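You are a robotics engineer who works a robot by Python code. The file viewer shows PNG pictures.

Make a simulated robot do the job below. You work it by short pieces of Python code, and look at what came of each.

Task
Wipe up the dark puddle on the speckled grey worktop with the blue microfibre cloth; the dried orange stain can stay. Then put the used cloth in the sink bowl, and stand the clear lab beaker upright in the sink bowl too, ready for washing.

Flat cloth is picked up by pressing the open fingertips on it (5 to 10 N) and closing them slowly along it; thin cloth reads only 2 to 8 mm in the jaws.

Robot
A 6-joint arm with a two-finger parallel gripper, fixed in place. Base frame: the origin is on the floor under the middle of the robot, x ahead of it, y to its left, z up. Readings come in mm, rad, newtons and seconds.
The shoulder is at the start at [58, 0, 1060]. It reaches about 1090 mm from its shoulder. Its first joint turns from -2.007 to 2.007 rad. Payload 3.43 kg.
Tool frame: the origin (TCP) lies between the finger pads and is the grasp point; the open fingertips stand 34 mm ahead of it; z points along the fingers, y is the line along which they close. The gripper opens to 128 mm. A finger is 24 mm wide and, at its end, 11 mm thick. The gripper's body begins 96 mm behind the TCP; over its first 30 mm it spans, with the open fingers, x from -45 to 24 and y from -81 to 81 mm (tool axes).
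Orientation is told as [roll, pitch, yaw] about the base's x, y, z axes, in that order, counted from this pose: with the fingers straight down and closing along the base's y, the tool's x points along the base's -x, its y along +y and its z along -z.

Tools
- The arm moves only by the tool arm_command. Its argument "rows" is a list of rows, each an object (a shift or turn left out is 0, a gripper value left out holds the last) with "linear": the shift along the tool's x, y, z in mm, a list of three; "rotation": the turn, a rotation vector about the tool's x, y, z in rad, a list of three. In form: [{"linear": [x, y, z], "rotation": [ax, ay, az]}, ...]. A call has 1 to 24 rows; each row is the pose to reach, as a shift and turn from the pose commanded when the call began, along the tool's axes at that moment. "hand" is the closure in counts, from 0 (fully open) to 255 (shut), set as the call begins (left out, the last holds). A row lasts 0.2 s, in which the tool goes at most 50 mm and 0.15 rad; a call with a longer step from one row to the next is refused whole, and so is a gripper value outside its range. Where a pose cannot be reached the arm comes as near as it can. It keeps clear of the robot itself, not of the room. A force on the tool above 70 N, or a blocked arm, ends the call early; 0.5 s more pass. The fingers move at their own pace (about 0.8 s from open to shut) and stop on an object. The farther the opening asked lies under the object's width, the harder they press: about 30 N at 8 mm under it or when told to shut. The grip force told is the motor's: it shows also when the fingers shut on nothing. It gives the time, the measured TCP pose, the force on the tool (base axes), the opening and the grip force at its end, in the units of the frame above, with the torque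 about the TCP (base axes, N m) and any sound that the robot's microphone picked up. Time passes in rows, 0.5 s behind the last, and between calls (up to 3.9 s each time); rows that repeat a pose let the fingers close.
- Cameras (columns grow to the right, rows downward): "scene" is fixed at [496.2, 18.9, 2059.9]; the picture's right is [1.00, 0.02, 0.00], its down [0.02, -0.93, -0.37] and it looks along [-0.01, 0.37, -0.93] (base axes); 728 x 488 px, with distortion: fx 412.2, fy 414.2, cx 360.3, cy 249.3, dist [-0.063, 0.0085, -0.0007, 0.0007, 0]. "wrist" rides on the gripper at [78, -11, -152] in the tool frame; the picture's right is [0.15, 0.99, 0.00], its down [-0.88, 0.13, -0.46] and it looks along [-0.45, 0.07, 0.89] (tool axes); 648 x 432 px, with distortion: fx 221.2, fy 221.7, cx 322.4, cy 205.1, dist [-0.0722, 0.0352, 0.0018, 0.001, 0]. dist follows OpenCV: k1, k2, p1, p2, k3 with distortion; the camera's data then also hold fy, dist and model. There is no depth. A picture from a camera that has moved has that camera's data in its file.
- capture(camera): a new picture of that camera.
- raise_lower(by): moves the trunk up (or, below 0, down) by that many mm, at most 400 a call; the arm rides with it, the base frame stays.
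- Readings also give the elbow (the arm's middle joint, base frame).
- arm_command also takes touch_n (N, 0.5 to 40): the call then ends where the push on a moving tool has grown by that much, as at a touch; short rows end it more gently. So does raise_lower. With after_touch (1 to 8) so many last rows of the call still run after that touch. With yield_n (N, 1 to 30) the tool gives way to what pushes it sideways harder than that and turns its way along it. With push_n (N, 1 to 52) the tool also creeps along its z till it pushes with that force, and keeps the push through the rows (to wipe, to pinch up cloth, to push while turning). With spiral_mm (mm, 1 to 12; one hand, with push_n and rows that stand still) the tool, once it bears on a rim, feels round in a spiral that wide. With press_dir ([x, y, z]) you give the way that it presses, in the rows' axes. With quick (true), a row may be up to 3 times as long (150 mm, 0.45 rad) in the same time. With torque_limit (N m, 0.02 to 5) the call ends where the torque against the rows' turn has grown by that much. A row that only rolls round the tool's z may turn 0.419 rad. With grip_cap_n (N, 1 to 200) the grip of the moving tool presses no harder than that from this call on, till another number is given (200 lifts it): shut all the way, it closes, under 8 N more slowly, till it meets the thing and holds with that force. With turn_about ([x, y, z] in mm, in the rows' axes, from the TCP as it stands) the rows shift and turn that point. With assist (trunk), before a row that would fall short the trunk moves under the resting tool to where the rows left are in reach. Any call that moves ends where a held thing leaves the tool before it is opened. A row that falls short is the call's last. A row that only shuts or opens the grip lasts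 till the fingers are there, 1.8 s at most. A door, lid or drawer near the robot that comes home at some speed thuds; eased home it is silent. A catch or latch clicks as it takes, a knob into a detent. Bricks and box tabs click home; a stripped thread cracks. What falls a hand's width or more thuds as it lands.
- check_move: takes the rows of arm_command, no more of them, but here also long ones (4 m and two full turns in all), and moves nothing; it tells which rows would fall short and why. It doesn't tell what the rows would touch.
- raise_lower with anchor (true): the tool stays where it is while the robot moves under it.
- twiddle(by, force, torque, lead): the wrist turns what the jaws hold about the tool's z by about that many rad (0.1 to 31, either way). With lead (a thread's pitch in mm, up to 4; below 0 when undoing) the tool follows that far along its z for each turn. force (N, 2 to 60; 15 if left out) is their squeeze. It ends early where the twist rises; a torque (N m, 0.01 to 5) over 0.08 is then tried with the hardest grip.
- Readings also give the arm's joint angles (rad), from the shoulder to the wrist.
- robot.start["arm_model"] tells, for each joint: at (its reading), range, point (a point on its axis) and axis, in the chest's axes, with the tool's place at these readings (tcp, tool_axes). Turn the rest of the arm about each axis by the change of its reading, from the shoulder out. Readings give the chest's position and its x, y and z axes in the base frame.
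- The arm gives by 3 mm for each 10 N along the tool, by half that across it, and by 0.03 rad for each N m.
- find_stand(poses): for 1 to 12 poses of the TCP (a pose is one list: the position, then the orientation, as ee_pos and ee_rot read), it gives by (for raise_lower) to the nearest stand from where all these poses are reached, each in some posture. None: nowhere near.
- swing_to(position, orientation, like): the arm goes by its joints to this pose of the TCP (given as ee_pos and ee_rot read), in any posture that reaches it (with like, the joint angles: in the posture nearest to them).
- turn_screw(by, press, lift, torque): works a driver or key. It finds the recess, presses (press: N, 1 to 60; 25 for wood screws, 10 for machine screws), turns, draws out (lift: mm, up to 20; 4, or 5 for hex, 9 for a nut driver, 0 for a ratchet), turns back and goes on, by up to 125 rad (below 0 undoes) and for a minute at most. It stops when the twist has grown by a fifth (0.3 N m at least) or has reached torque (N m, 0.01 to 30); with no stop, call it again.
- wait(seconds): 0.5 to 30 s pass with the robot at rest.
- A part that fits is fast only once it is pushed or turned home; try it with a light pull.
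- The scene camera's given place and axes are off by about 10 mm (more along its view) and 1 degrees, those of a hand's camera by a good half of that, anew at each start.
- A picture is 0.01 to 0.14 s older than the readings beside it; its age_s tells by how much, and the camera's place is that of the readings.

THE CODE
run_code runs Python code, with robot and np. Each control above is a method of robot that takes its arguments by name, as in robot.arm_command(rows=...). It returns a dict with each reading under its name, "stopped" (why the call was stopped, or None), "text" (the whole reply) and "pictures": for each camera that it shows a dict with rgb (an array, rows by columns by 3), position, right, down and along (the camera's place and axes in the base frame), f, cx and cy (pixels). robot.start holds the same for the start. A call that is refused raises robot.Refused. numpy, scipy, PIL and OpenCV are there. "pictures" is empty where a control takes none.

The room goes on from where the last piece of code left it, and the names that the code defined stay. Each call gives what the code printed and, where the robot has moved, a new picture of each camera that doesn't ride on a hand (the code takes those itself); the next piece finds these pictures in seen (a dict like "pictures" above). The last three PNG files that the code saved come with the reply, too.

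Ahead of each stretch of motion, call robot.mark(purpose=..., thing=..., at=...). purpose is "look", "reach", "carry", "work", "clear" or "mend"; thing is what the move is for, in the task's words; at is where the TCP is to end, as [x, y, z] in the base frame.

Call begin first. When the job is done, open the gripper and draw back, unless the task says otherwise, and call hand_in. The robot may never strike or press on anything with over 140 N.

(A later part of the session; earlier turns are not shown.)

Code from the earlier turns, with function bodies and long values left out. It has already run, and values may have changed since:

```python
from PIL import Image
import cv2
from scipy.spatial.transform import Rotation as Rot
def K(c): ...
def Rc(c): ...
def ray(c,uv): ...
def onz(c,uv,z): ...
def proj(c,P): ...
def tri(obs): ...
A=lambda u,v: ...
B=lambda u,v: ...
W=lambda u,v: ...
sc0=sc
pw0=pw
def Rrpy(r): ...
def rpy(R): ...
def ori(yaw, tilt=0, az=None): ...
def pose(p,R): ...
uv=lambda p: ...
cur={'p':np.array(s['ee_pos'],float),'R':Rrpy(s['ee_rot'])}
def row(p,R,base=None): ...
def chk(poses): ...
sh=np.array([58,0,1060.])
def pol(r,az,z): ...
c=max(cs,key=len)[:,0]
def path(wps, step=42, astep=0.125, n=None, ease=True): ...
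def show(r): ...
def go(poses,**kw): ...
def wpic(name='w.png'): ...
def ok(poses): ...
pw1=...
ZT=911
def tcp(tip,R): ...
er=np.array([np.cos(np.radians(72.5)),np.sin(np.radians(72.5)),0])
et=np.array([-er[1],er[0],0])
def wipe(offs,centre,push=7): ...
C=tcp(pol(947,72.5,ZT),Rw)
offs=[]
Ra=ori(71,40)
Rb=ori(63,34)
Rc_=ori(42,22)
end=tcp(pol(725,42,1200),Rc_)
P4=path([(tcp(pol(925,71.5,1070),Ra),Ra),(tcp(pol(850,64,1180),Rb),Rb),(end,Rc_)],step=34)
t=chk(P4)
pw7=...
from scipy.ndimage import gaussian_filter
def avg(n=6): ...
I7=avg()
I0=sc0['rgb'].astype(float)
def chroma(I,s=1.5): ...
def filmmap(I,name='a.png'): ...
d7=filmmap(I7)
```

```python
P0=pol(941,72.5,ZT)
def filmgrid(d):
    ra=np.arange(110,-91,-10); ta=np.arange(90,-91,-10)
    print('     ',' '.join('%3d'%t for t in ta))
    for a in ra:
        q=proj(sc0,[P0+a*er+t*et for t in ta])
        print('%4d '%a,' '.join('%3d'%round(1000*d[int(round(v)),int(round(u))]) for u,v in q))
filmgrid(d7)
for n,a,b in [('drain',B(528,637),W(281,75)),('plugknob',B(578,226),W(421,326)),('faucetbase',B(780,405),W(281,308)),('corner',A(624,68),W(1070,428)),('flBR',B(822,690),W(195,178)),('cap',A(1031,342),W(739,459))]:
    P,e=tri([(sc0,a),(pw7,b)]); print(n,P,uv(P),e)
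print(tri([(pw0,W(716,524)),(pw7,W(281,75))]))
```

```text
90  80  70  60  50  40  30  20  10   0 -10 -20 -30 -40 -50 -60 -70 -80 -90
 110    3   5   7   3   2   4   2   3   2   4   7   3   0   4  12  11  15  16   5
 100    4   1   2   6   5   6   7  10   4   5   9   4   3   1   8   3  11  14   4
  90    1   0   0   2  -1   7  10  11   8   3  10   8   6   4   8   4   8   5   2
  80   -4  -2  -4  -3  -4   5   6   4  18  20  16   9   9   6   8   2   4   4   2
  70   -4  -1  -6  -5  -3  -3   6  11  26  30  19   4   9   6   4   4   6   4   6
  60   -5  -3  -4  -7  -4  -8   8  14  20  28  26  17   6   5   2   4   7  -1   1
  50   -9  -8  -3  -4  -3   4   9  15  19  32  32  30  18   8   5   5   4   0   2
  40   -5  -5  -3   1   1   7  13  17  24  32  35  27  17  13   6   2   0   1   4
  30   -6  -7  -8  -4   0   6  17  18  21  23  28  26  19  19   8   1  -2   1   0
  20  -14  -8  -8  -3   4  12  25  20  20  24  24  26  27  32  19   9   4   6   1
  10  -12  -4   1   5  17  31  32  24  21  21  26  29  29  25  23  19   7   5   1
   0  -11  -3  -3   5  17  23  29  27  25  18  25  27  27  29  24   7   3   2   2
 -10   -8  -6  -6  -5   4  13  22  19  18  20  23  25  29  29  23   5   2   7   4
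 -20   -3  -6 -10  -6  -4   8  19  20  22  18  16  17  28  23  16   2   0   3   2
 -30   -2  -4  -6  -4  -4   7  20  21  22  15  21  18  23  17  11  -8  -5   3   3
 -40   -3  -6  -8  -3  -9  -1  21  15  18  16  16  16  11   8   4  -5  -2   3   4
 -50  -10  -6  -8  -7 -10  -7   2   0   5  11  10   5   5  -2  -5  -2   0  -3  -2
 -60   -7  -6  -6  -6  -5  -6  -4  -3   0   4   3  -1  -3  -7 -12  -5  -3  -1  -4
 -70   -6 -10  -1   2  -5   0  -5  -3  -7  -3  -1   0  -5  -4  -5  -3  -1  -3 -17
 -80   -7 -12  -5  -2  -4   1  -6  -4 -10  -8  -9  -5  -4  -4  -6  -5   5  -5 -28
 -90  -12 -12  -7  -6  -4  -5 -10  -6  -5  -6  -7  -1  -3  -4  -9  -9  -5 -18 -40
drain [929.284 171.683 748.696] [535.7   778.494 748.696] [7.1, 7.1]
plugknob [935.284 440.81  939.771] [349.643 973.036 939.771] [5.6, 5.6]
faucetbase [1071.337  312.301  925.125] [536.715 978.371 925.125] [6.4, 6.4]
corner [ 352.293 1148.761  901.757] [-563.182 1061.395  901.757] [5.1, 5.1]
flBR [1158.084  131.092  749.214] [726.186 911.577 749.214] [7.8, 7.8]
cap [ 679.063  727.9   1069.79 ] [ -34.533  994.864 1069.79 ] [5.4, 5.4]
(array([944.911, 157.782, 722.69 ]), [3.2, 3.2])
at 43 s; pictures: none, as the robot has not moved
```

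```python
def wpose(a,b,z):
    tip=P0+a*er+b*et; tip[2]=z
    rr_=np.hypot(tip[0]-58,tip[1]); az=np.degrees(np.arctan2(tip[1],tip[0]-58))
    R=ori(72.5,np.interp(rr_,[890,1030],[40,47]))
    return tcp(tip,R),R
Ra=ori(56,30);Rb=ori(64,36)
st=wpose(-34,-50,ZT+42)
P5=path([(tcp(pol(790,55,ZT+255),Ra),Ra),(tcp(pol(850,63,ZT+135),Rb),Rb),st],step=30)
t=chk(P5); print(len(P5),t)
if 'every' in t and len(P5)<=24:
    robot.mark(purpose='work',thing='dark puddle',at=[float(x) for x in wpose(-34,-50,ZT+18)[0]])
    r=go(P5)
    r=go([(st[0]-[0,0,5*i],st[1]) for i in range(1,9)],touch_n=5)
    pw8=wpic()
    Image.fromarray(robot.capture(camera='scene')['pictures']['scene']['rgb']).crop((270,80,390,200)).resize((960,960),Image.BICUBIC).save('a.png')
```

```text
19 every row is in reach
time_s: 46.8
ee_pos: [371.8, 828.1, 975.2]
ee_rot: [-0.01, -0.708, 1.264]
force: [0.2, 0.1, 0.1]
wrist_torque: [-0.01, -0.04, -0.05]
opening: 7.0
grasp_force: 5.3
joint angles: [-1.199, 0.803, 0.0, 1.243, 0.089, 0.391, -0.134]
elbow: [176.8, 308.8, 1323.2]
joints allow a turn about the tool's z of: [3.142, -2.793]
trunk travel left (down, up): [-575.0, 215.0]
chest position: [57.4, -0.5, 1059.6]
chest axes: [[1.0, 0.0, 0.0], [0.0, 1.0, -0.0002], [0.0, 0.0002, 1.0]]
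time_s: 48.8
ee_pos: [372.5, 828.5, 949.6]
ee_rot: [-0.01, -0.713, 1.266]
force: [-0.4, -0.9, 2.4]
wrist_torque: [0.05, -0.06, -0.05]
opening: 7.0
grasp_force: 5.1
joint angles: [-1.197, 0.829, 0.0, 1.264, 0.103, 0.337, -0.148]
elbow: [180.1, 314.1, 1308.8]
joints allow a turn about the tool's z of: [3.142, -2.793]
trunk travel left (down, up): [-575.0, 215.0]
chest position: [57.3, -0.6, 1059.5]
chest axes: [[1.0, 0.0, 0.0], [0.0, 1.0, -0.0001], [0.0, 0.0001, 1.0]]
stopped in row 8: the force on the tool changed by as much as was asked; the commanded pose now lies on the row's line, as far along as the tool got
at 49 s; pictures: scene, w.png, a.png
```

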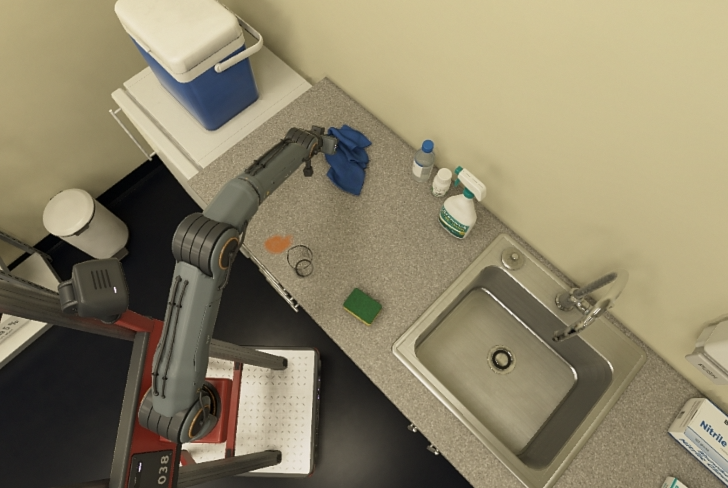

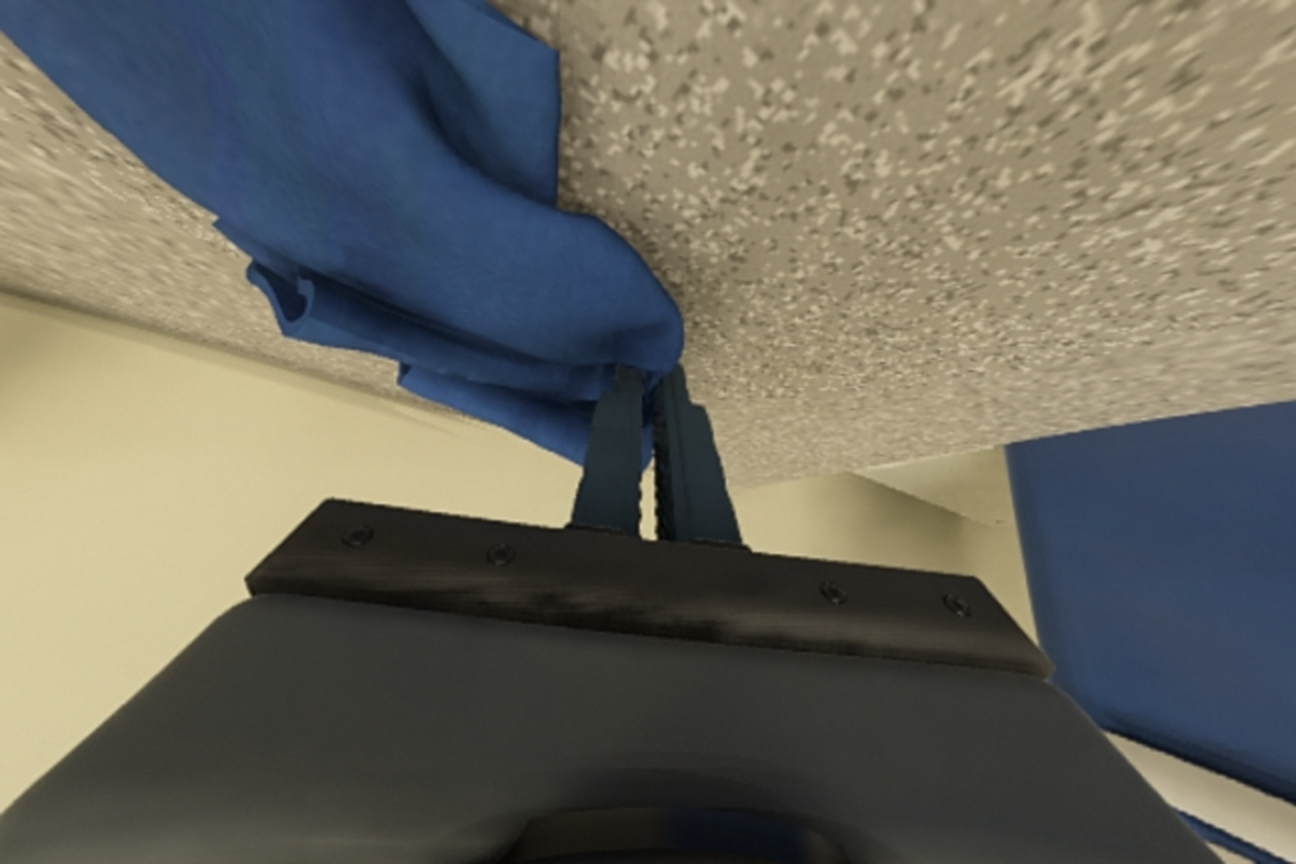

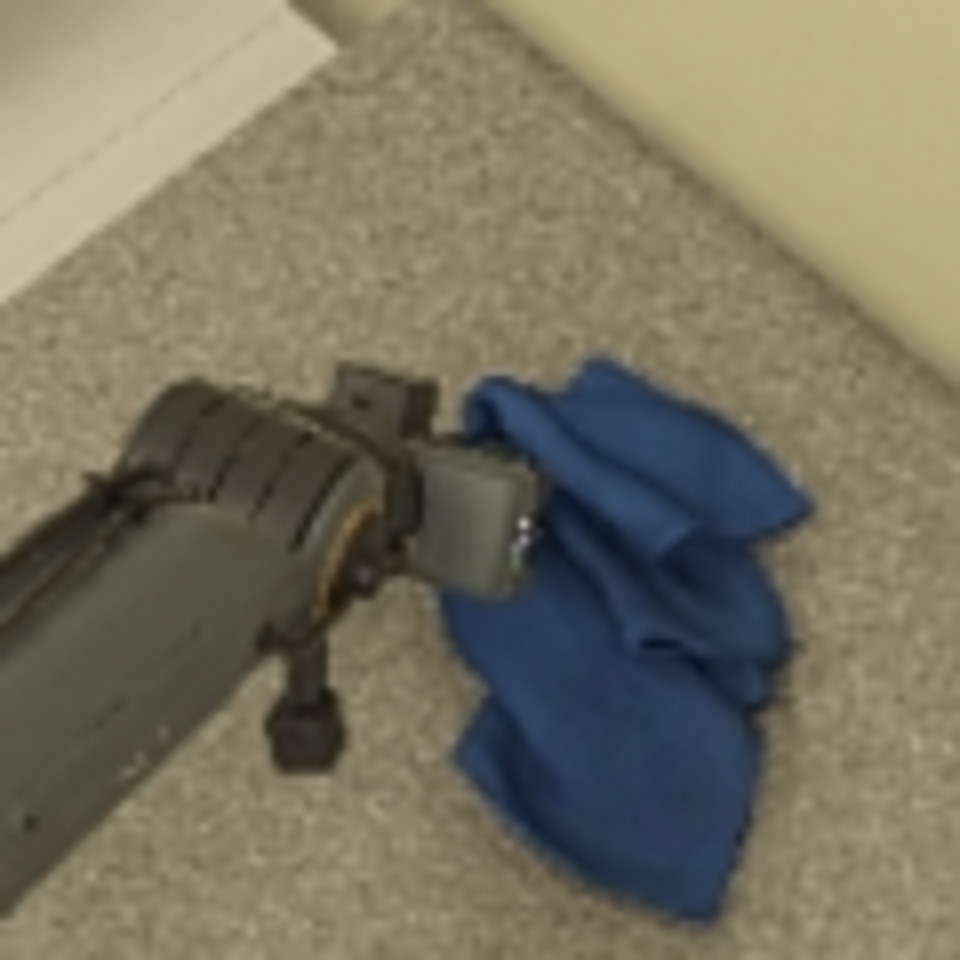

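```python
pts=np.array([(-34,-50),(38,-48),(52,-34),(-38,-32),(-42,-18),(82,-17),(92,-2),(-42,-2),(-42,13),(80,13),(58,28),(-40,28),(-36,43),(36,43),(24,58),(-8,60)],float)
S=np.r_[0,np.cumsum(np.linalg.norm(np.diff(pts,axis=0),axis=1))]; print(S[-1])
offs=[]
for i in range(len(pts)-1):
    n=int(np.ceil((S[i+1]-S[i])/25))
    offs+= [pts[i]+(pts[i+1]-pts[i])*k/n for k in range(1,n+1)]
print(len(offs))
def wipe2(offs,push=7):
    ztip=(cur['p']+34*cur['R'][:,2])[2]
    ps=[wpose(a,b,ztip) for a,b in offs]
    t=chk(ps); print(t)
    if 'every' not in t: return
    robot.mark(purpose='work',thing='dark puddle',at=[float(x) for x in ps[-1][0]])
    return go(ps,push_n=push,press_dir=[float(x) for x in cur['R'].T@np.array([0,0,-1.])])
k=[i for i,o in enumerate(offs) if np.allclose(o,(-42,-2))][0]+1; print(k,len(offs)-k)
if k<=24 and len(offs)-k<=24:
    r=wipe2(offs[:k])
    if r and not r['stopped'] and r['opening']>3:
        r=wipe2(offs[k:])
pw9=wpic()
Image.fromarray(robot.capture(camera='scene')['pictures']['scene']['rgb']).crop((270,80,390,200)).resize((960,960),Image.BICUBIC).save('a.png')
```

```text
872.8640305262118
40
21 19
every row is in reach
time_s: 53.5
ee_pos: [323.5, 835.8, 949.3]
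ee_rot: [-0.002, -0.716, 1.266]
force: [1.7, 1.6, 7.9]
wrist_torque: [0.13, -0.13, -0.01]
opening: 6.8
grasp_force: 5.0
joint angles: [-1.262, 0.806, 0.0, 1.311, 0.007, 0.309, -0.009]
elbow: [160.5, 314.9, 1321.4]
joints allow a turn about the tool's z of: [2.967, -2.967]
trunk travel left (down, up): [-575.0, 215.0]
chest position: [57.2, -0.9, 1059.6]
chest axes: [[1.0, 0.0, 0.0001], [0.0, 1.0, 0.0002], [-0.0001, -0.0002, 1.0]]
every row is in reach
time_s: 57.8
ee_pos: [274.6, 885.1, 947.7]
ee_rot: [0.005, -0.735, 1.264]
force: [1.6, 2.0, 6.1]
wrist_torque: [0.09, -0.07, -0.01]
opening: 6.8
grasp_force: 5.8
joint angles: [-1.344, 0.89, 0.0, 1.162, -0.145, 0.36, 0.195]
elbow: [142.6, 343.9, 1293.1]
joints allow a turn about the tool's z of: [2.793, -3.142]
trunk travel left (down, up): [-575.0, 215.0]
chest position: [57.3, -0.7, 1059.6]
chest axes: [[1.0, 0.0, 0.0], [0.0, 1.0, 0.0], [0.0, 0.0, 1.0]]
at 58 s; pictures: scene, w.png, a.png
```

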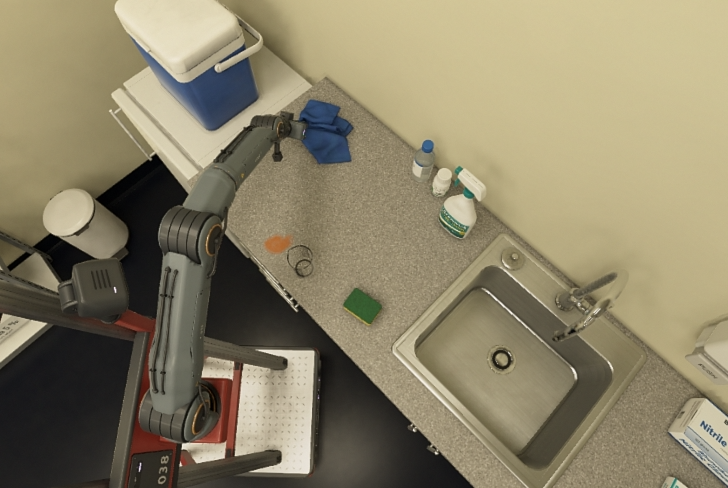

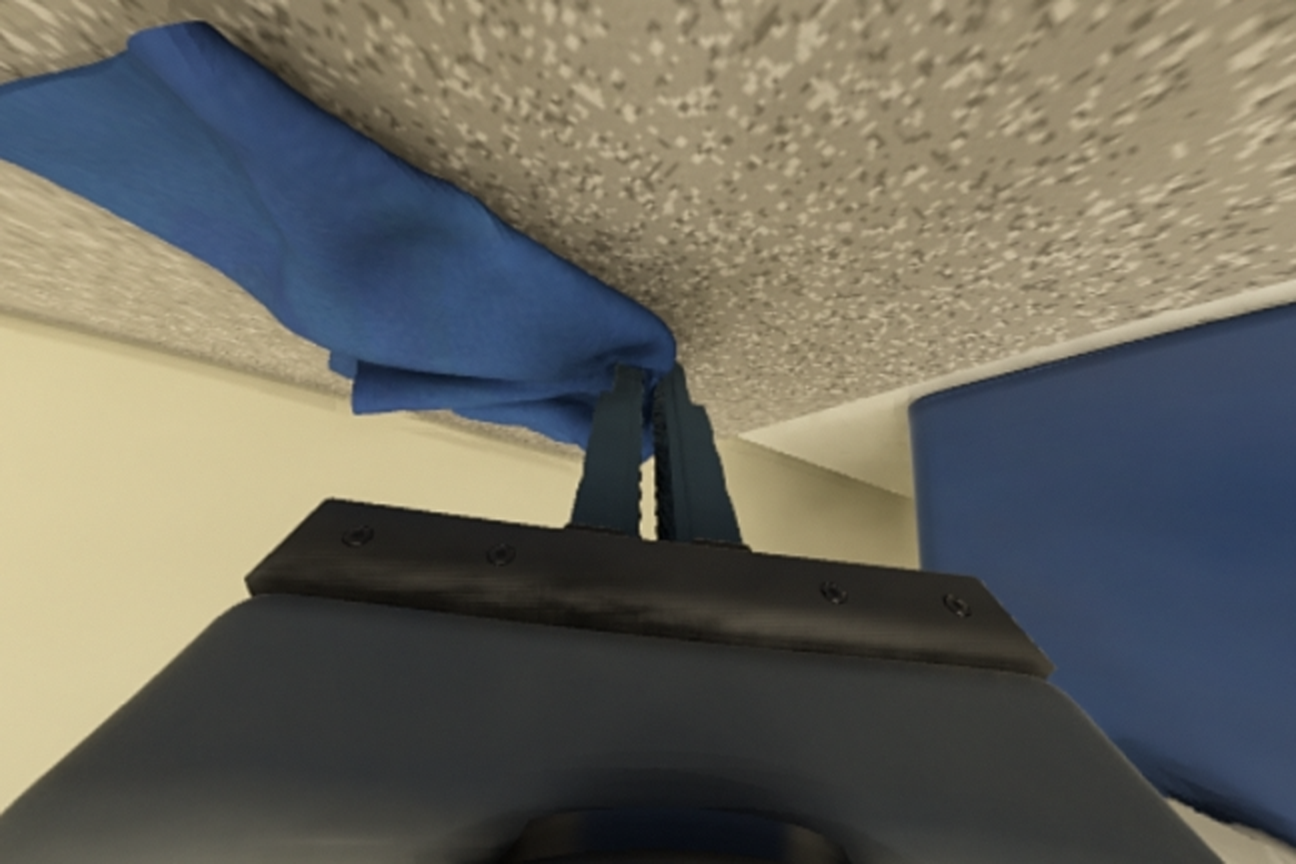

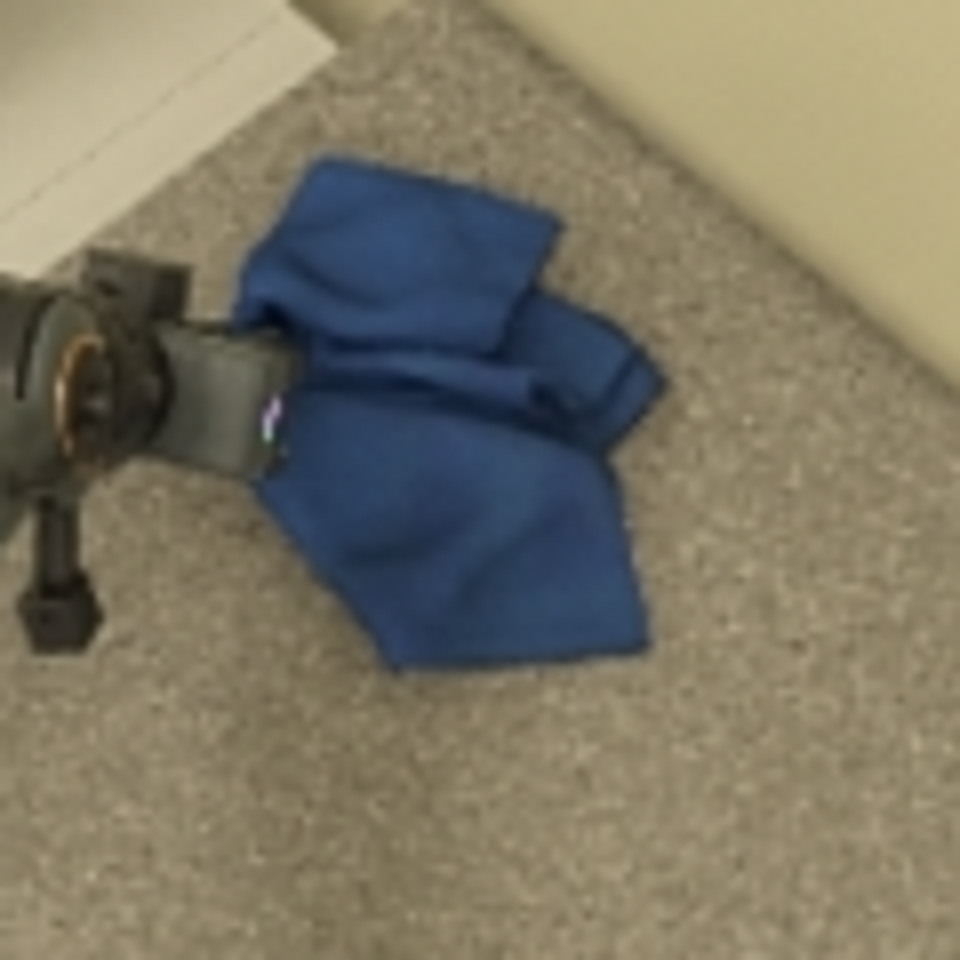

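```python
Ra=ori(72,40);Rb=ori(62,33);Rc_=ori(32,20)
end=tcp(pol(690,33,1205),Rc_)
P6=path([(tcp(pol(920,73,1075),Ra),Ra),(tcp(pol(840,63,1185),Rb),Rb),(tcp(pol(745,48,1205),ori(47,25)),ori(47,25)),(end,Rc_)],step=38)
t=chk(P6); print(len(P6),t)
if 'every' in t and len(P6)<=24:
    robot.mark(purpose='carry',thing='used cloth',at=[float(x) for x in end])
    r=go(P6)
    pw10=wpic()
    I10=avg()
    d10=filmmap(I10,'b.png'); filmgrid(d10); print(d10[108:152,300:342].sum())
    Image.fromarray(I10.astype(np.uint8)).crop((260,70,380,190)).resize((960,960),Image.BICUBIC).save('a.png')
```

```text
23 every row is in reach
time_s: 63.0
ee_pos: [627.1, 373.4, 1239.1]
ee_rot: [-0.006, -0.342, 0.558]
force: [0.3, 0.2, -0.5]
wrist_torque: [-0.02, -0.02, 0.02]
opening: 6.8
grasp_force: 4.8
joint angles: [-0.588, 0.332, 0.0, 1.262, -0.019, 1.206, 0.035]
elbow: [203.6, 97.2, 1442.5]
joints allow a turn about the tool's z of: [2.967, -2.967]
trunk travel left (down, up): [-575.0, 215.0]
chest position: [57.4, -0.6, 1059.5]
chest axes: [[1.0, 0.0, 0.0], [0.0, 1.0, -0.0001], [0.0, 0.0001, 1.0]]
       90  80  70  60  50  40  30  20  10   0 -10 -20 -30 -40 -50 -60 -70 -80 -90
 110    4   7  11   5   5   7   2   2   2   6   9   6   2   6  14  14  19  18   8
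 100    5   2   5   9   9   8   6  10   5   5   9   6   5   3   9   4  15  18   8
  90    3   2   1   4   2   8   8  10   8   2   8   9   8   6   9   3  10   8   5
  80   -5  -2  -3  -2  -3   7   7   3   9   7   8   8  10   8   9   2   5   8   4
  70   -5  -3  -4  -4  -2  -2   8   8   8   6   3   2  11   7   5   6   9   7   6
  60   -4  -3  -3  -6  -3  -8   6   7  -2  -1   1   5   4   5   2   5   8   0   1
  50   -7  -6  -1  -2  -2   4   4   2  -1   1   0   6   7   0   2   5   4   0   2
  40   -3  -3  -1   2   2   7   8   6   3   3   3   3   5   1   1   3   1   2   5
  30   -3  -3  -5  -3   2   4   7   2   0  -3  -3  -1   2   2   0   2   0   2   1
  20  -10  -4  -6  -2  -1   1   6  -3  -4  -2  -4  -3   0   7   2   2   7   5   0
  10  -10  -1   2   4   3   4   3  -4  -2  -3   1   4   1  -4  -3   6   9   4   2
   0   -9   0   0   6   7  -1   2   0   1  -6   0   3   0  -2  -3  -1   4   1   4
 -10   -5  -2  -3  -3   2  -3  -1  -2  -6  -5   0   2   1   1   3   2   2   6   6
 -20    0  -3  -7  -3  -6  -7  -5  -3  -5 -10  -6  -6   0   1   4   4   2   5   2
 -30    0   0  -2  -2  -7  -6  -6  -3  -3 -11  -1  -5   0   3   4  -7  -1   6   2
 -40   -3  -2  -4  -1 -10  -6   7   0  -1  -2  -2   2   6   5   3  -5   0   5   1
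 -50   -8  -4  -3  -3  -7  -5   1  -4  -2   2  -2   0   5   0  -4   0   2  -3  -6
 -60   -6  -2  -1  -3  -2  -3  -1  -1  -1   0   3   2   0  -4 -11  -2   0  -2  -4
 -70   -3  -7   3   4  -1   4  -3   0  -4  -3   1   3  -3  -3  -5  -2   0  -3  -8
 -80   -4  -8  -2   0   1   5  -4  -2  -8  -8  -8  -3  -3  -6  -7  -3   4  -1  -6
 -90   -9  -7  -3  -4   1   0  -7  -2  -2  -4  -5   3   0  -6  -7  -5  -1   4   3
0.8653657077259604
at 64 s; pictures: scene, w.png, b.png, a.png
```

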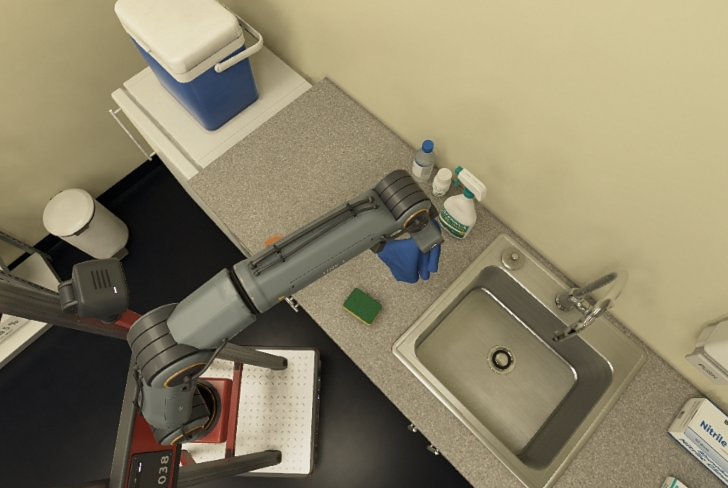

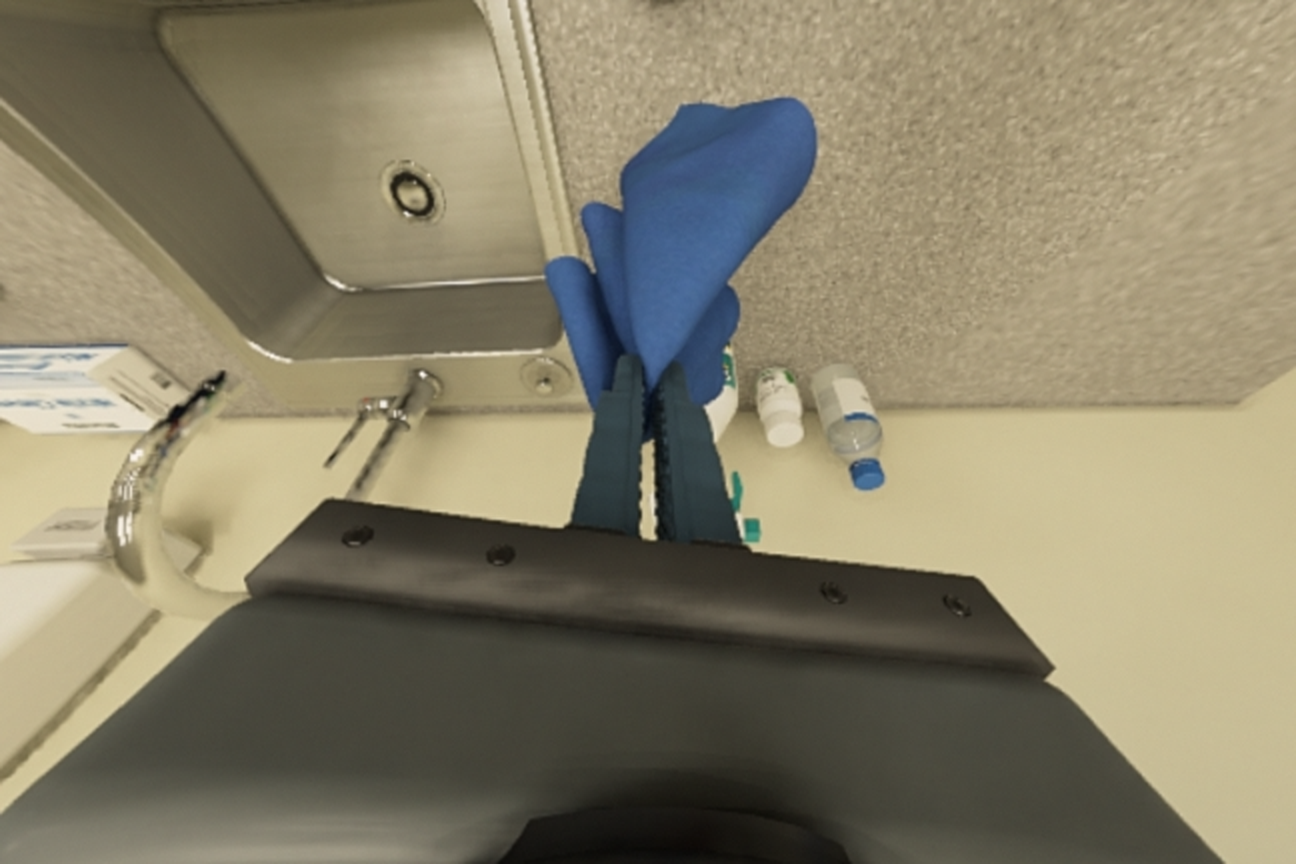

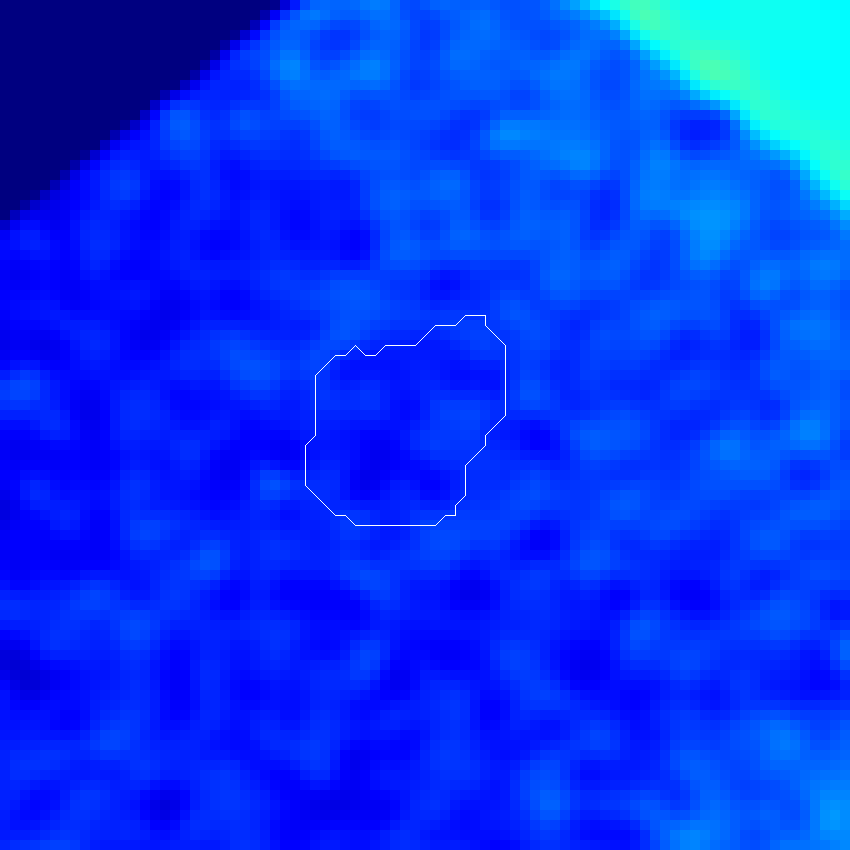

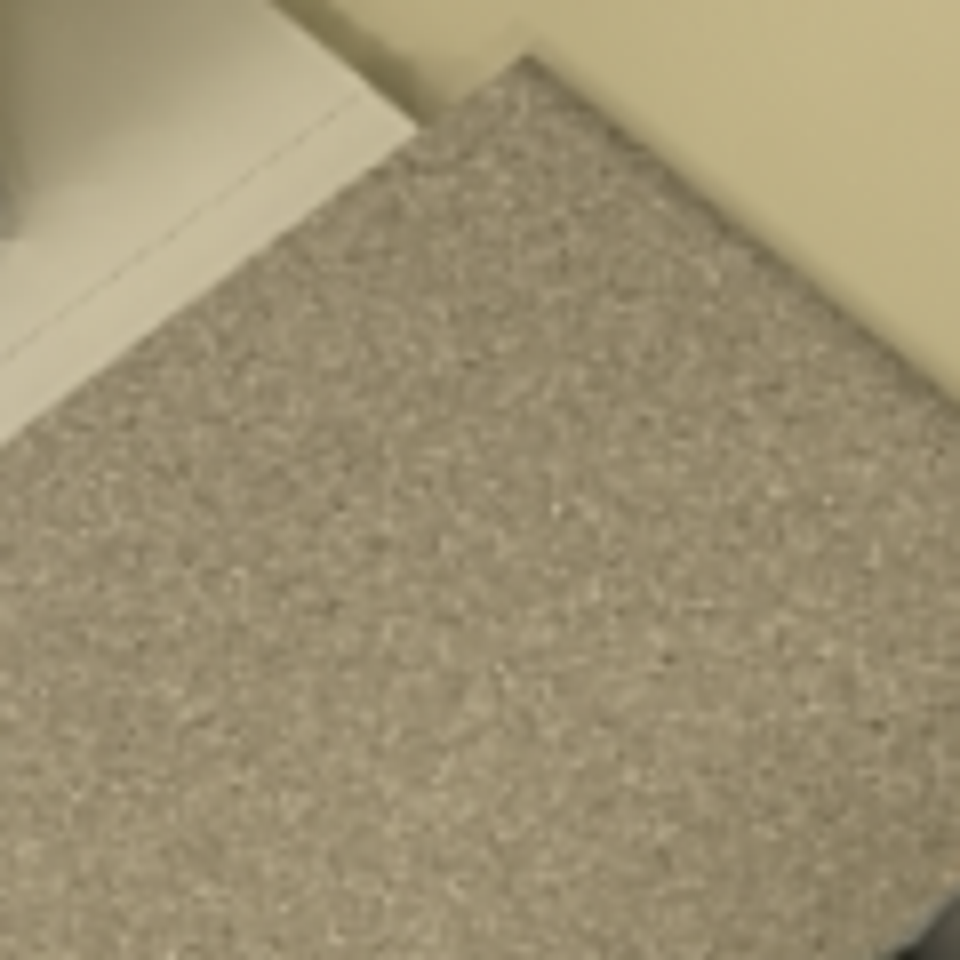

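```python
from scipy.optimize import least_squares
def adj(c,x):
    R=Rc(c); u,_,vt=np.linalg.svd(R); R=u@vt
    R2=R@Rot.from_rotvec(x[:3]).as_matrix(); d=dict(c)
    d['right'],d['down'],d['along']=R2.T; d['position']=np.array(c['position'])+R@x[3:6]; return d
S8=lambda u,v:(200+(u+.5)/8-.5,90+(v+.5)/8-.5)
pts_={
'drain':([(sc0,B(528,637)),(pw0,W(716,524)),(pw7,W(281,75)),(pw10,W(412,192))],None),
'knob':([(sc0,B(578,226)),(pw7,W(421,326)),(pw10,W(544,385))],None),
'cap':([(sc0,A(1031,342)),(pw7,W(739,459)),(pw10,W(868,477))],None),
'corner':([(sc0,A(624,68)),(pw7,W(1070,428)),(pw10,W(1240,404))],911),
'cl3':([(sc0,A(625,497)),(pw1,W(210,317))],913),
'cl1':([(sc0,A(65,488)),(pw1,W(1167,275))],913),
'sp1':([(sc0,A(694,980)),(pw0,W(1048,236))],None),
'sp2':([(sc0,A(745,912)),(pw0,W(1081,287))],None),
'sp3':([(sc0,A(847,988)),(pw0,W(978,362))],None),
'sp4':([(sc0,A(797,1053)),(pw0,W(943,316))],None),
'sinkc':([(sc0,B(90,595)),(pw0,W(830,362))],913),
'spout':([(sc0,B(738,556)),(pw10,W(222,378))],None),
'pill':([(sc0,A(1100,457)),(pw10,W(785,433))],None),
}
names=list(pts_)
def resid(x):
    out=[x[:3]/0.012,x[3:6]/8,x[6:9]/0.007,x[9:12]/4]
    for i,n in enumerate(names):
        P=x[12+3*i:15+3*i]; ob,z=pts_[n]
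        for c_,q in ob:
            cc_=adj(c_,x[:6] if c_['f']>300 else x[6:12]); out.append((proj(cc_,P)[0]-q)/0.8)
        if z: out.append([(P[2]-z)/1.5])
    Rm=Rrpy([-0.002,-0.001,1.356]); pm=np.array([156.3,720.5,964.1])
    out.append((proj(adj(sc0,x[:6]),pm+Rm@np.array([0,-57,34]))[0]-S8(603,686))/1.2)
    out.append((proj(adj(sc0,x[:6]),pm+Rm@np.array([0,57,34]))[0]-S8(340,634))/1.2)
    return np.concatenate(out)
x0=np.r_[np.zeros(12),np.concatenate([tri(pts_[n][0])[0] for n in names])]
so=least_squares(resid,x0,loss='soft_l1'); X=so.x
print(np.degrees(X[:3]),X[3:6],np.degrees(X[6:9]),X[9:12],np.sqrt(np.mean(so.fun**2)),np.abs(so.fun).max())
for i,n in enumerate(names): print(n,X[12+3*i:15+3*i],uv(X[12+3*i:15+3*i]))
fix=lambda c_:adj(c_,X[:6] if c_['f']>300 else X[6:12])
S0=fix(sc0)
for n,b,z in [('rimNL',(172,605),913),('rimBL',(482,245),913),('rimBR',(992,680),913),('rimNR',(672,1100),913),('flBL',(440,335),735),('flBR',(845,700),735),('flNR',(590,1030),735),('flNL',(185,615),735),('faucetbase',(780,405),915)]:
    p=onz(S0,B(*b),z); print(n,p,uv(p))
# tap arc on its vertical plane
sp=X[12+3*names.index('spout'):][:3]; fb=onz(S0,B(780,405),915); nrm=np.cross(sp-fb,[0,0,1]); nrm/=np.linalg.norm(nrm)
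for q in [(222,378),(170,430),(130,480),(120,530),(140,580),(200,603),(355,495)]:
    o,d=ray(fix(pw10),W(*q)); p=o+d*((fb-o)@nrm)/(d@nrm); print('arc',uv(p))
```

```text
[-0.47  -0.129  0.439] [  4.929  -0.095 -25.009] [-0.163  0.02  -0.512] [-1.255  1.547 -7.538] 0.602515607186158 3.1261311729133094
drain [944.003 156.63  733.864] [556.752 778.258 733.864]
knob [951.573 435.781 928.948] [364.716 980.998 928.948]
cap [ 683.791  726.872 1069.214] [ -30.463  997.479 1069.214]
corner [ 354.289 1134.868  910.995] [-551.947 1052.983  910.995]
cl3 [373.995 683.067 912.679] [-218.545  747.449  912.679]
cl1 [-89.308 689.661 913.202] [-550.809  424.509  913.202]
sp1 [444.259 281.328 939.276] [115.209 513.063 939.276]
sp2 [476.892 331.727 938.638] [102.647 571.775 938.638]
sp3 [551.505 276.203 942.43 ] [194.666 585.272 942.43 ]
sp4 [518.485 230.87  935.437] [203.373 529.869 935.437]
sinkc [582.748 160.161 912.675] [298.811 525.311 912.675]
spout [ 950.959  163.503 1116.445] [ 556.81   788.036 1116.445]
pill [ 742.835  671.705 1001.766] [  50.296 1000.221 1001.766]
rimNL [639.656 158.442 913.   ] [340.267 564.336 913.   ]
rimBL [882.44  425.941 913.   ] [322.791 925.156 913.   ]
rimBR [1214.666  107.322  913.   ] [783.003 934.778 913.   ]
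rimNR [ 953.987 -154.784  913.   ] [784.011 565.116 913.   ]
flBL [896.358 407.865 735.   ] [345.413 922.216 735.   ]
flBR [1198.452  107.568  735.   ] [771.364 923.487 735.   ]
flNR [ 965.978 -131.397  735.   ] [775.954 590.132 735.   ]
flNL [670.912 173.24  735.   ] [351.904 596.899 735.   ]
faucetbase [1091.202  303.282  915.   ] [557.139 986.04  915.   ]
arc [ 556.811  788.645 1116.783]
arc [ 556.816  791.637 1172.151]
arc [ 556.829  799.182 1211.936]
arc [ 556.861  818.987 1239.374]
arc [ 556.918  853.048 1260.205]
arc [ 556.999  901.634 1259.804]
arc [ 557.133  982.551 1107.158]
at 64 s; pictures: none, as the robot has not moved
```

```python
xy=lambda u,v,z:np.array([(u+v)*.7071,(v-u)*.7071,z])
print(tri([(S0,(410,282)),(fix(pw10),W(683,104))]), cur['p']+34*cur['R'][:,2])
Ra=ori(18,20);Rb=ori(5,23);Rc_=ori(1,29)
end=tcp(xy(655,680,1150),Rc_)
P7=path([(tcp(xy(370,690,1205),Ra),Ra),(tcp(xy(550,655,1200),Rb),Rb),(end,Rc_)],step=34)
t=chk(P7); print(len(P7),t)
print([round(np.linalg.norm(p-251*R[:,2]-sh)) for p,R in P7])
if 'every' in t and len(P7)<=24:
    robot.mark(purpose='carry',thing='used cloth',at=[float(x) for x in end])
    r=go(P7)
    pw11=wpic()
```

```text
(array([618.001, 363.121, 878.804]), [24.0, 24.0]) [ 636.683  375.801 1205.   ]
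17 every row is in reach
[723, 726, 730, 735, 741, 748, 755, 760, 765, 771, 779, 790, 801, 807, 813, 819, 821]
time_s: 69.6
ee_pos: [924.9, 20.2, 1182.4]
ee_rot: [-0.011, -0.506, 0.022]
force: [0.2, -0.3, -0.2]
wrist_torque: [0.0, 0.03, 0.04]
opening: 6.8
grasp_force: 5.3
joint angles: [-0.024, 0.808, 0.0, 0.667, -0.012, 1.164, 0.007]
elbow: [389.0, 8.6, 1322.8]
joints allow a turn about the tool's z of: [2.967, -2.967]
trunk travel left (down, up): [-575.0, 215.0]
chest position: [57.4, -0.7, 1059.5]
chest axes: [[1.0, 0.0, -0.0001], [0.0, 1.0, 0.0], [0.0001, 0.0, 1.0]]
at 70 s; pictures: scene, w.png
```

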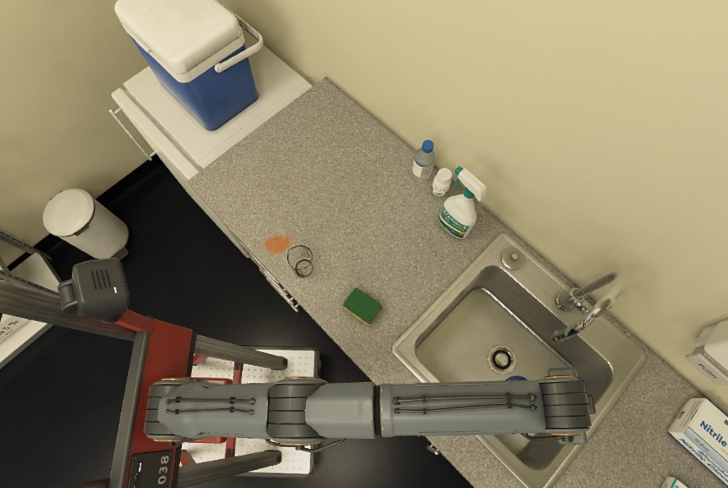

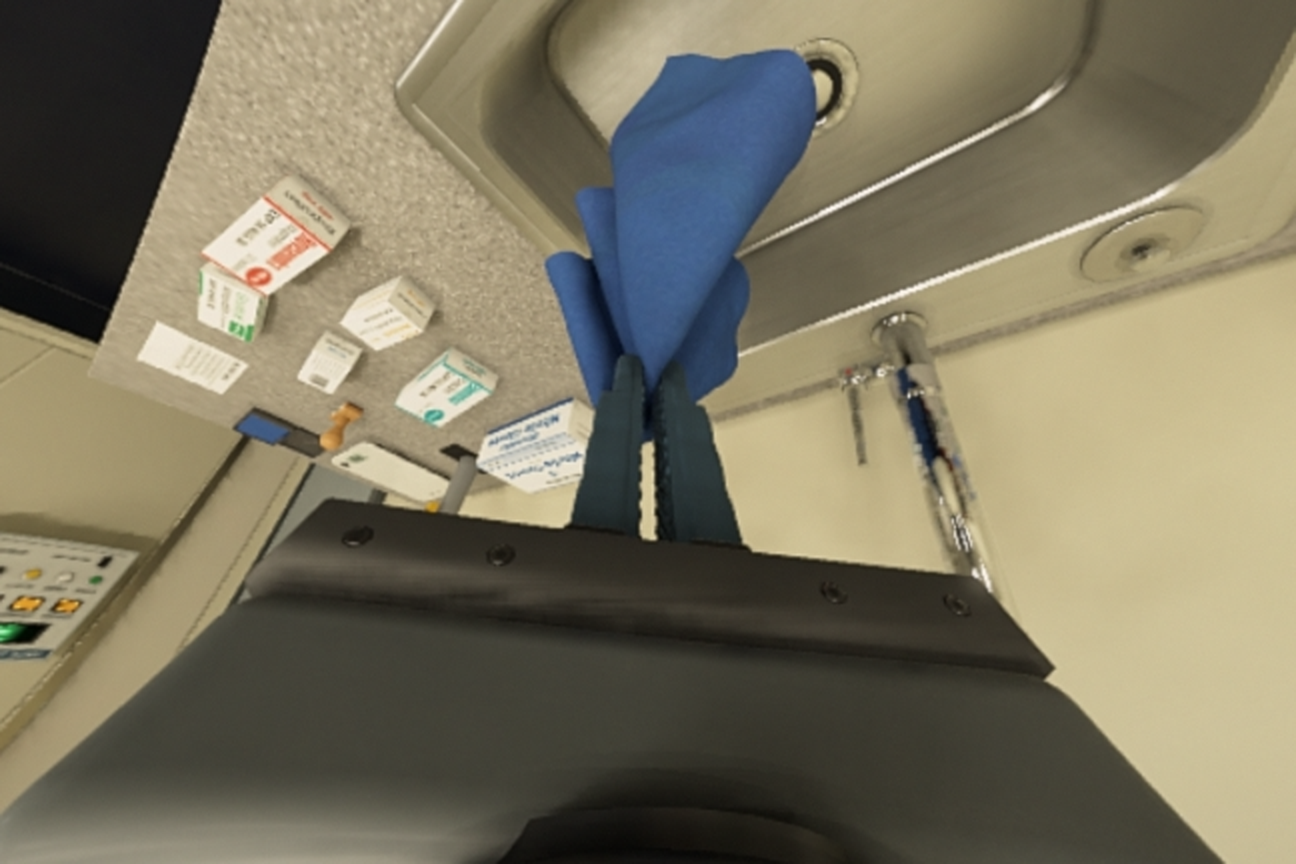

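```python
print(uv(onz(fix(pw11),W(822,84),734)))
Ra=ori(1,28);Rb=ori(1,23)
end=tcp(xy(678,716,815),Rb)
P8=path([(tcp(xy(674,706,985),Ra),Ra),(end,Rb)],step=30)
t=chk(P8); print(len(P8),t)
print([round(np.linalg.norm(p-251*R[:,2]-sh)) for p,R in P8])
print('cam',uv(end+Rb@np.array([78,-11,-152])),'body',[uv(end+Rb@np.array([24,y,-96])) for y in (-81,81)])
if 'every' in t and len(P8)<=24:
    robot.mark(purpose='carry',thing='used cloth',at=[float(x) for x in end])
    r=go(P8)
    pw12=wpic()
```

```text
[541.787 778.807 734.   ]
14 every row is in reach
[820, 817, 814, 811, 809, 806, 804, 805, 806, 808, 811, 814, 816, 817]
cam [585.54  604.419 955.737] body [array([685.622, 607.289, 925.288]), array([569.09 , 719.823, 925.288])]
time_s: 76.0
ee_pos: [970.3, 24.8, 849.9]
ee_rot: [-0.011, -0.4, 0.021]
force: [0.2, -0.2, 0.8]
wrist_torque: [0.0, 0.04, 0.05]
opening: 6.8
grasp_force: 5.2
joint angles: [-0.031, 1.183, 0.0, 0.724, -0.019, 0.833, 0.021]
elbow: [461.4, 11.0, 1180.1]
joints allow a turn about the tool's z of: [2.967, -2.967]
trunk travel left (down, up): [-575.0, 215.0]
chest position: [57.4, -0.7, 1059.5]
chest axes: [[1.0, 0.0, 0.0], [0.0, 1.0, 0.0], [0.0, 0.0, 1.0]]
at 76 s; pictures: scene, w.png
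```

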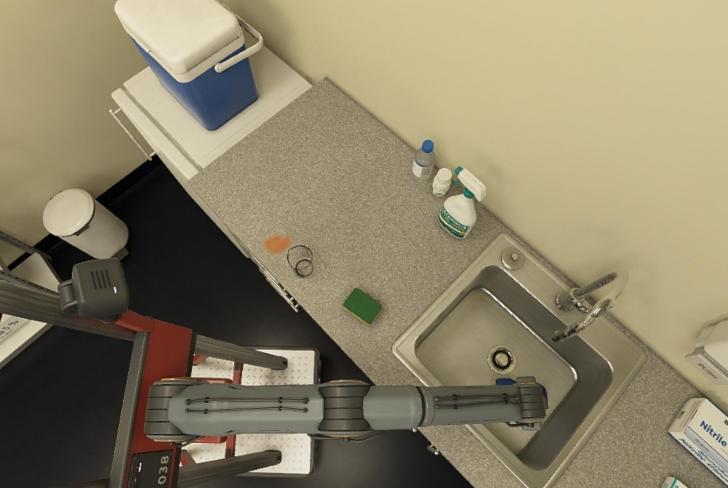

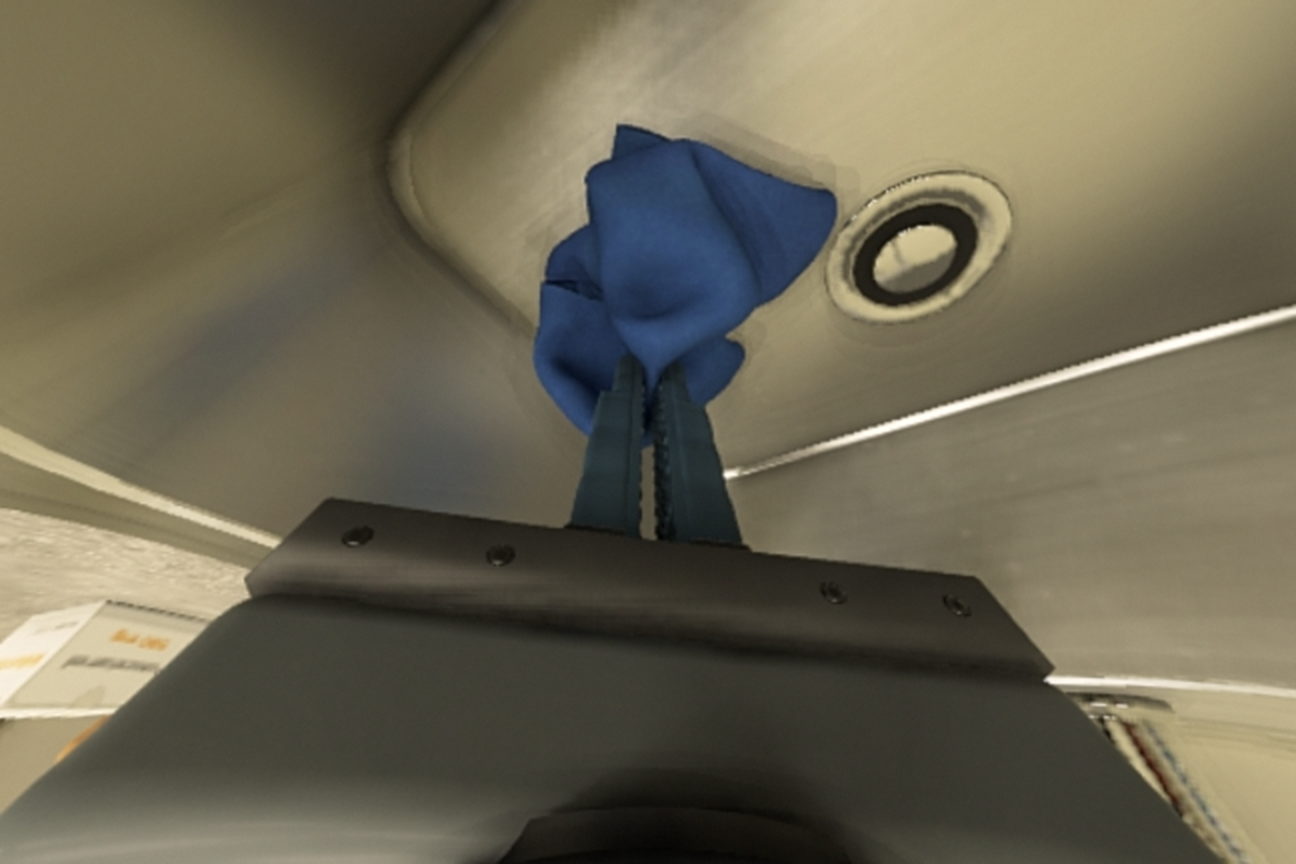

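```python
Ib=avg(8)
Z=lambda u,v:(270+(u+.5)/16-.5,230+(v+.5)/16-.5)
rim=[(283,430),(300,510),(345,585),(400,270),(480,250),(560,268),(630,315),(672,390),(670,480)]
base=[(418,600),(450,520),(550,480),(640,510),(692,600),(660,695),(560,745),(470,718)]
def circ(cx,cy,z,r,n=240):
    t=np.linspace(0,2*np.pi,n); return np.c_[cx+r*np.cos(t),cy+r*np.sin(t),np.full(n,z)]
def cres(c_,qs,cx,cy,z,r):
    P=np.array([onz(c_,q,z) for q in qs]); return np.hypot(P[:,0]-cx,P[:,1]-cy)-r
f=lambda x:np.r_[cres(S0,[Z(*q) for q in rim],x[0],x[1],x[2],x[3]),cres(S0,[Z(*q) for q in base],x[0],x[1],914,x[4])]
sb=least_squares(f,[320,400,1000,35,27]); print(sb.x,sb.fun)
p=onz(S0,Z(295,325),sb.x[2]); print('spout',p,np.degrees(np.arctan2(p[1]-sb.x[1],p[0]-sb.x[0])),np.hypot(p[1]-sb.x[1],p[0]-sb.x[0]))
Image.fromarray(Ib.astype(np.uint8)).crop((270,230,330,290)).resize((960,960),Image.BICUBIC).save('a.png')
print(tri([(fix(pw12),W(916,252)),(fix(pw10),W(412,192)),(fix(pw0),W(716,524)),(fix(pw7),W(281,75))]))
```

```text
[ 322.192  397.909 1009.364   34.207   26.008] [ 0.203 -0.865  0.604  0.433  0.467 -0.577 -0.486 -0.002  0.223 -0.547
  1.046 -0.018 -0.689  0.197  0.531  0.183 -0.702]
spout [ 288.419  418.131 1009.364] 149.08748381916323 39.36440625655609
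(array([938.335, 157.365, 739.519]), [2.7, 0.5, 2.6, 1.5])
at 76 s; pictures: a.png
```

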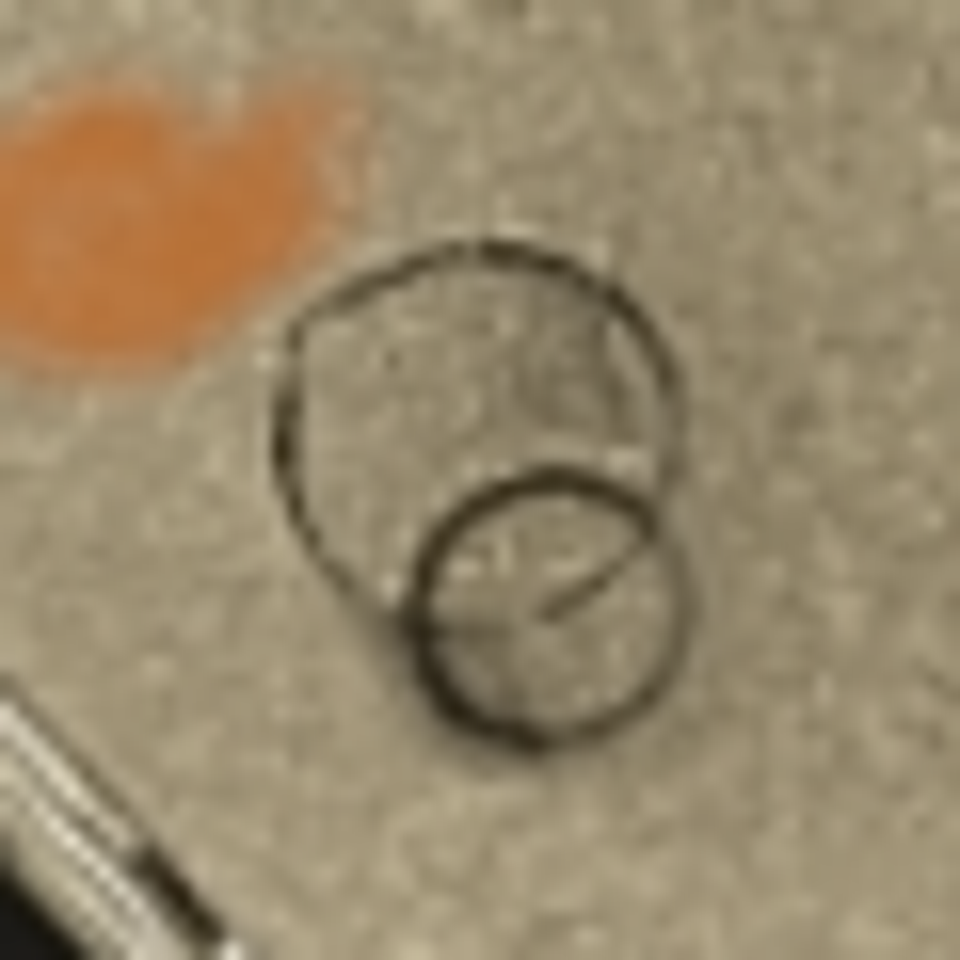

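```python
P9=[(cur['p'],cur['R'])]*3+path([((940,22,960),ori(1,21)),((850,35,1050),ori(1,14))],step=40)
t=chk(P9); print(len(P9),t)
if 'every' in t:
    robot.mark(purpose='clear',thing='used cloth',at=[850,35,1050])
    r=go(P9,hand=35)
    pw13=wpic()
```

```text
12 every row is in reach
time_s: 79.7
ee_pos: [850.9, 35.3, 1053.1]
ee_rot: [-0.011, -0.247, 0.021]
force: [-0.7, 0.4, -0.3]
wrist_torque: [0.04, -0.02, 0.01]
opening: 110.3
grasp_force: 0.1
joint angles: [-0.049, 0.737, 0.0, 1.042, -0.017, 1.117, 0.035]
elbow: [372.9, 15.3, 1344.0]
joints allow a turn about the tool's z of: [2.967, -2.967]
trunk travel left (down, up): [-575.0, 215.0]
chest position: [57.5, -0.7, 1059.5]
chest axes: [[1.0, 0.0, -0.0001], [0.0, 1.0, 0.0], [0.0001, 0.0, 1.0]]
at 80 s; pictures: scene, w.png
```

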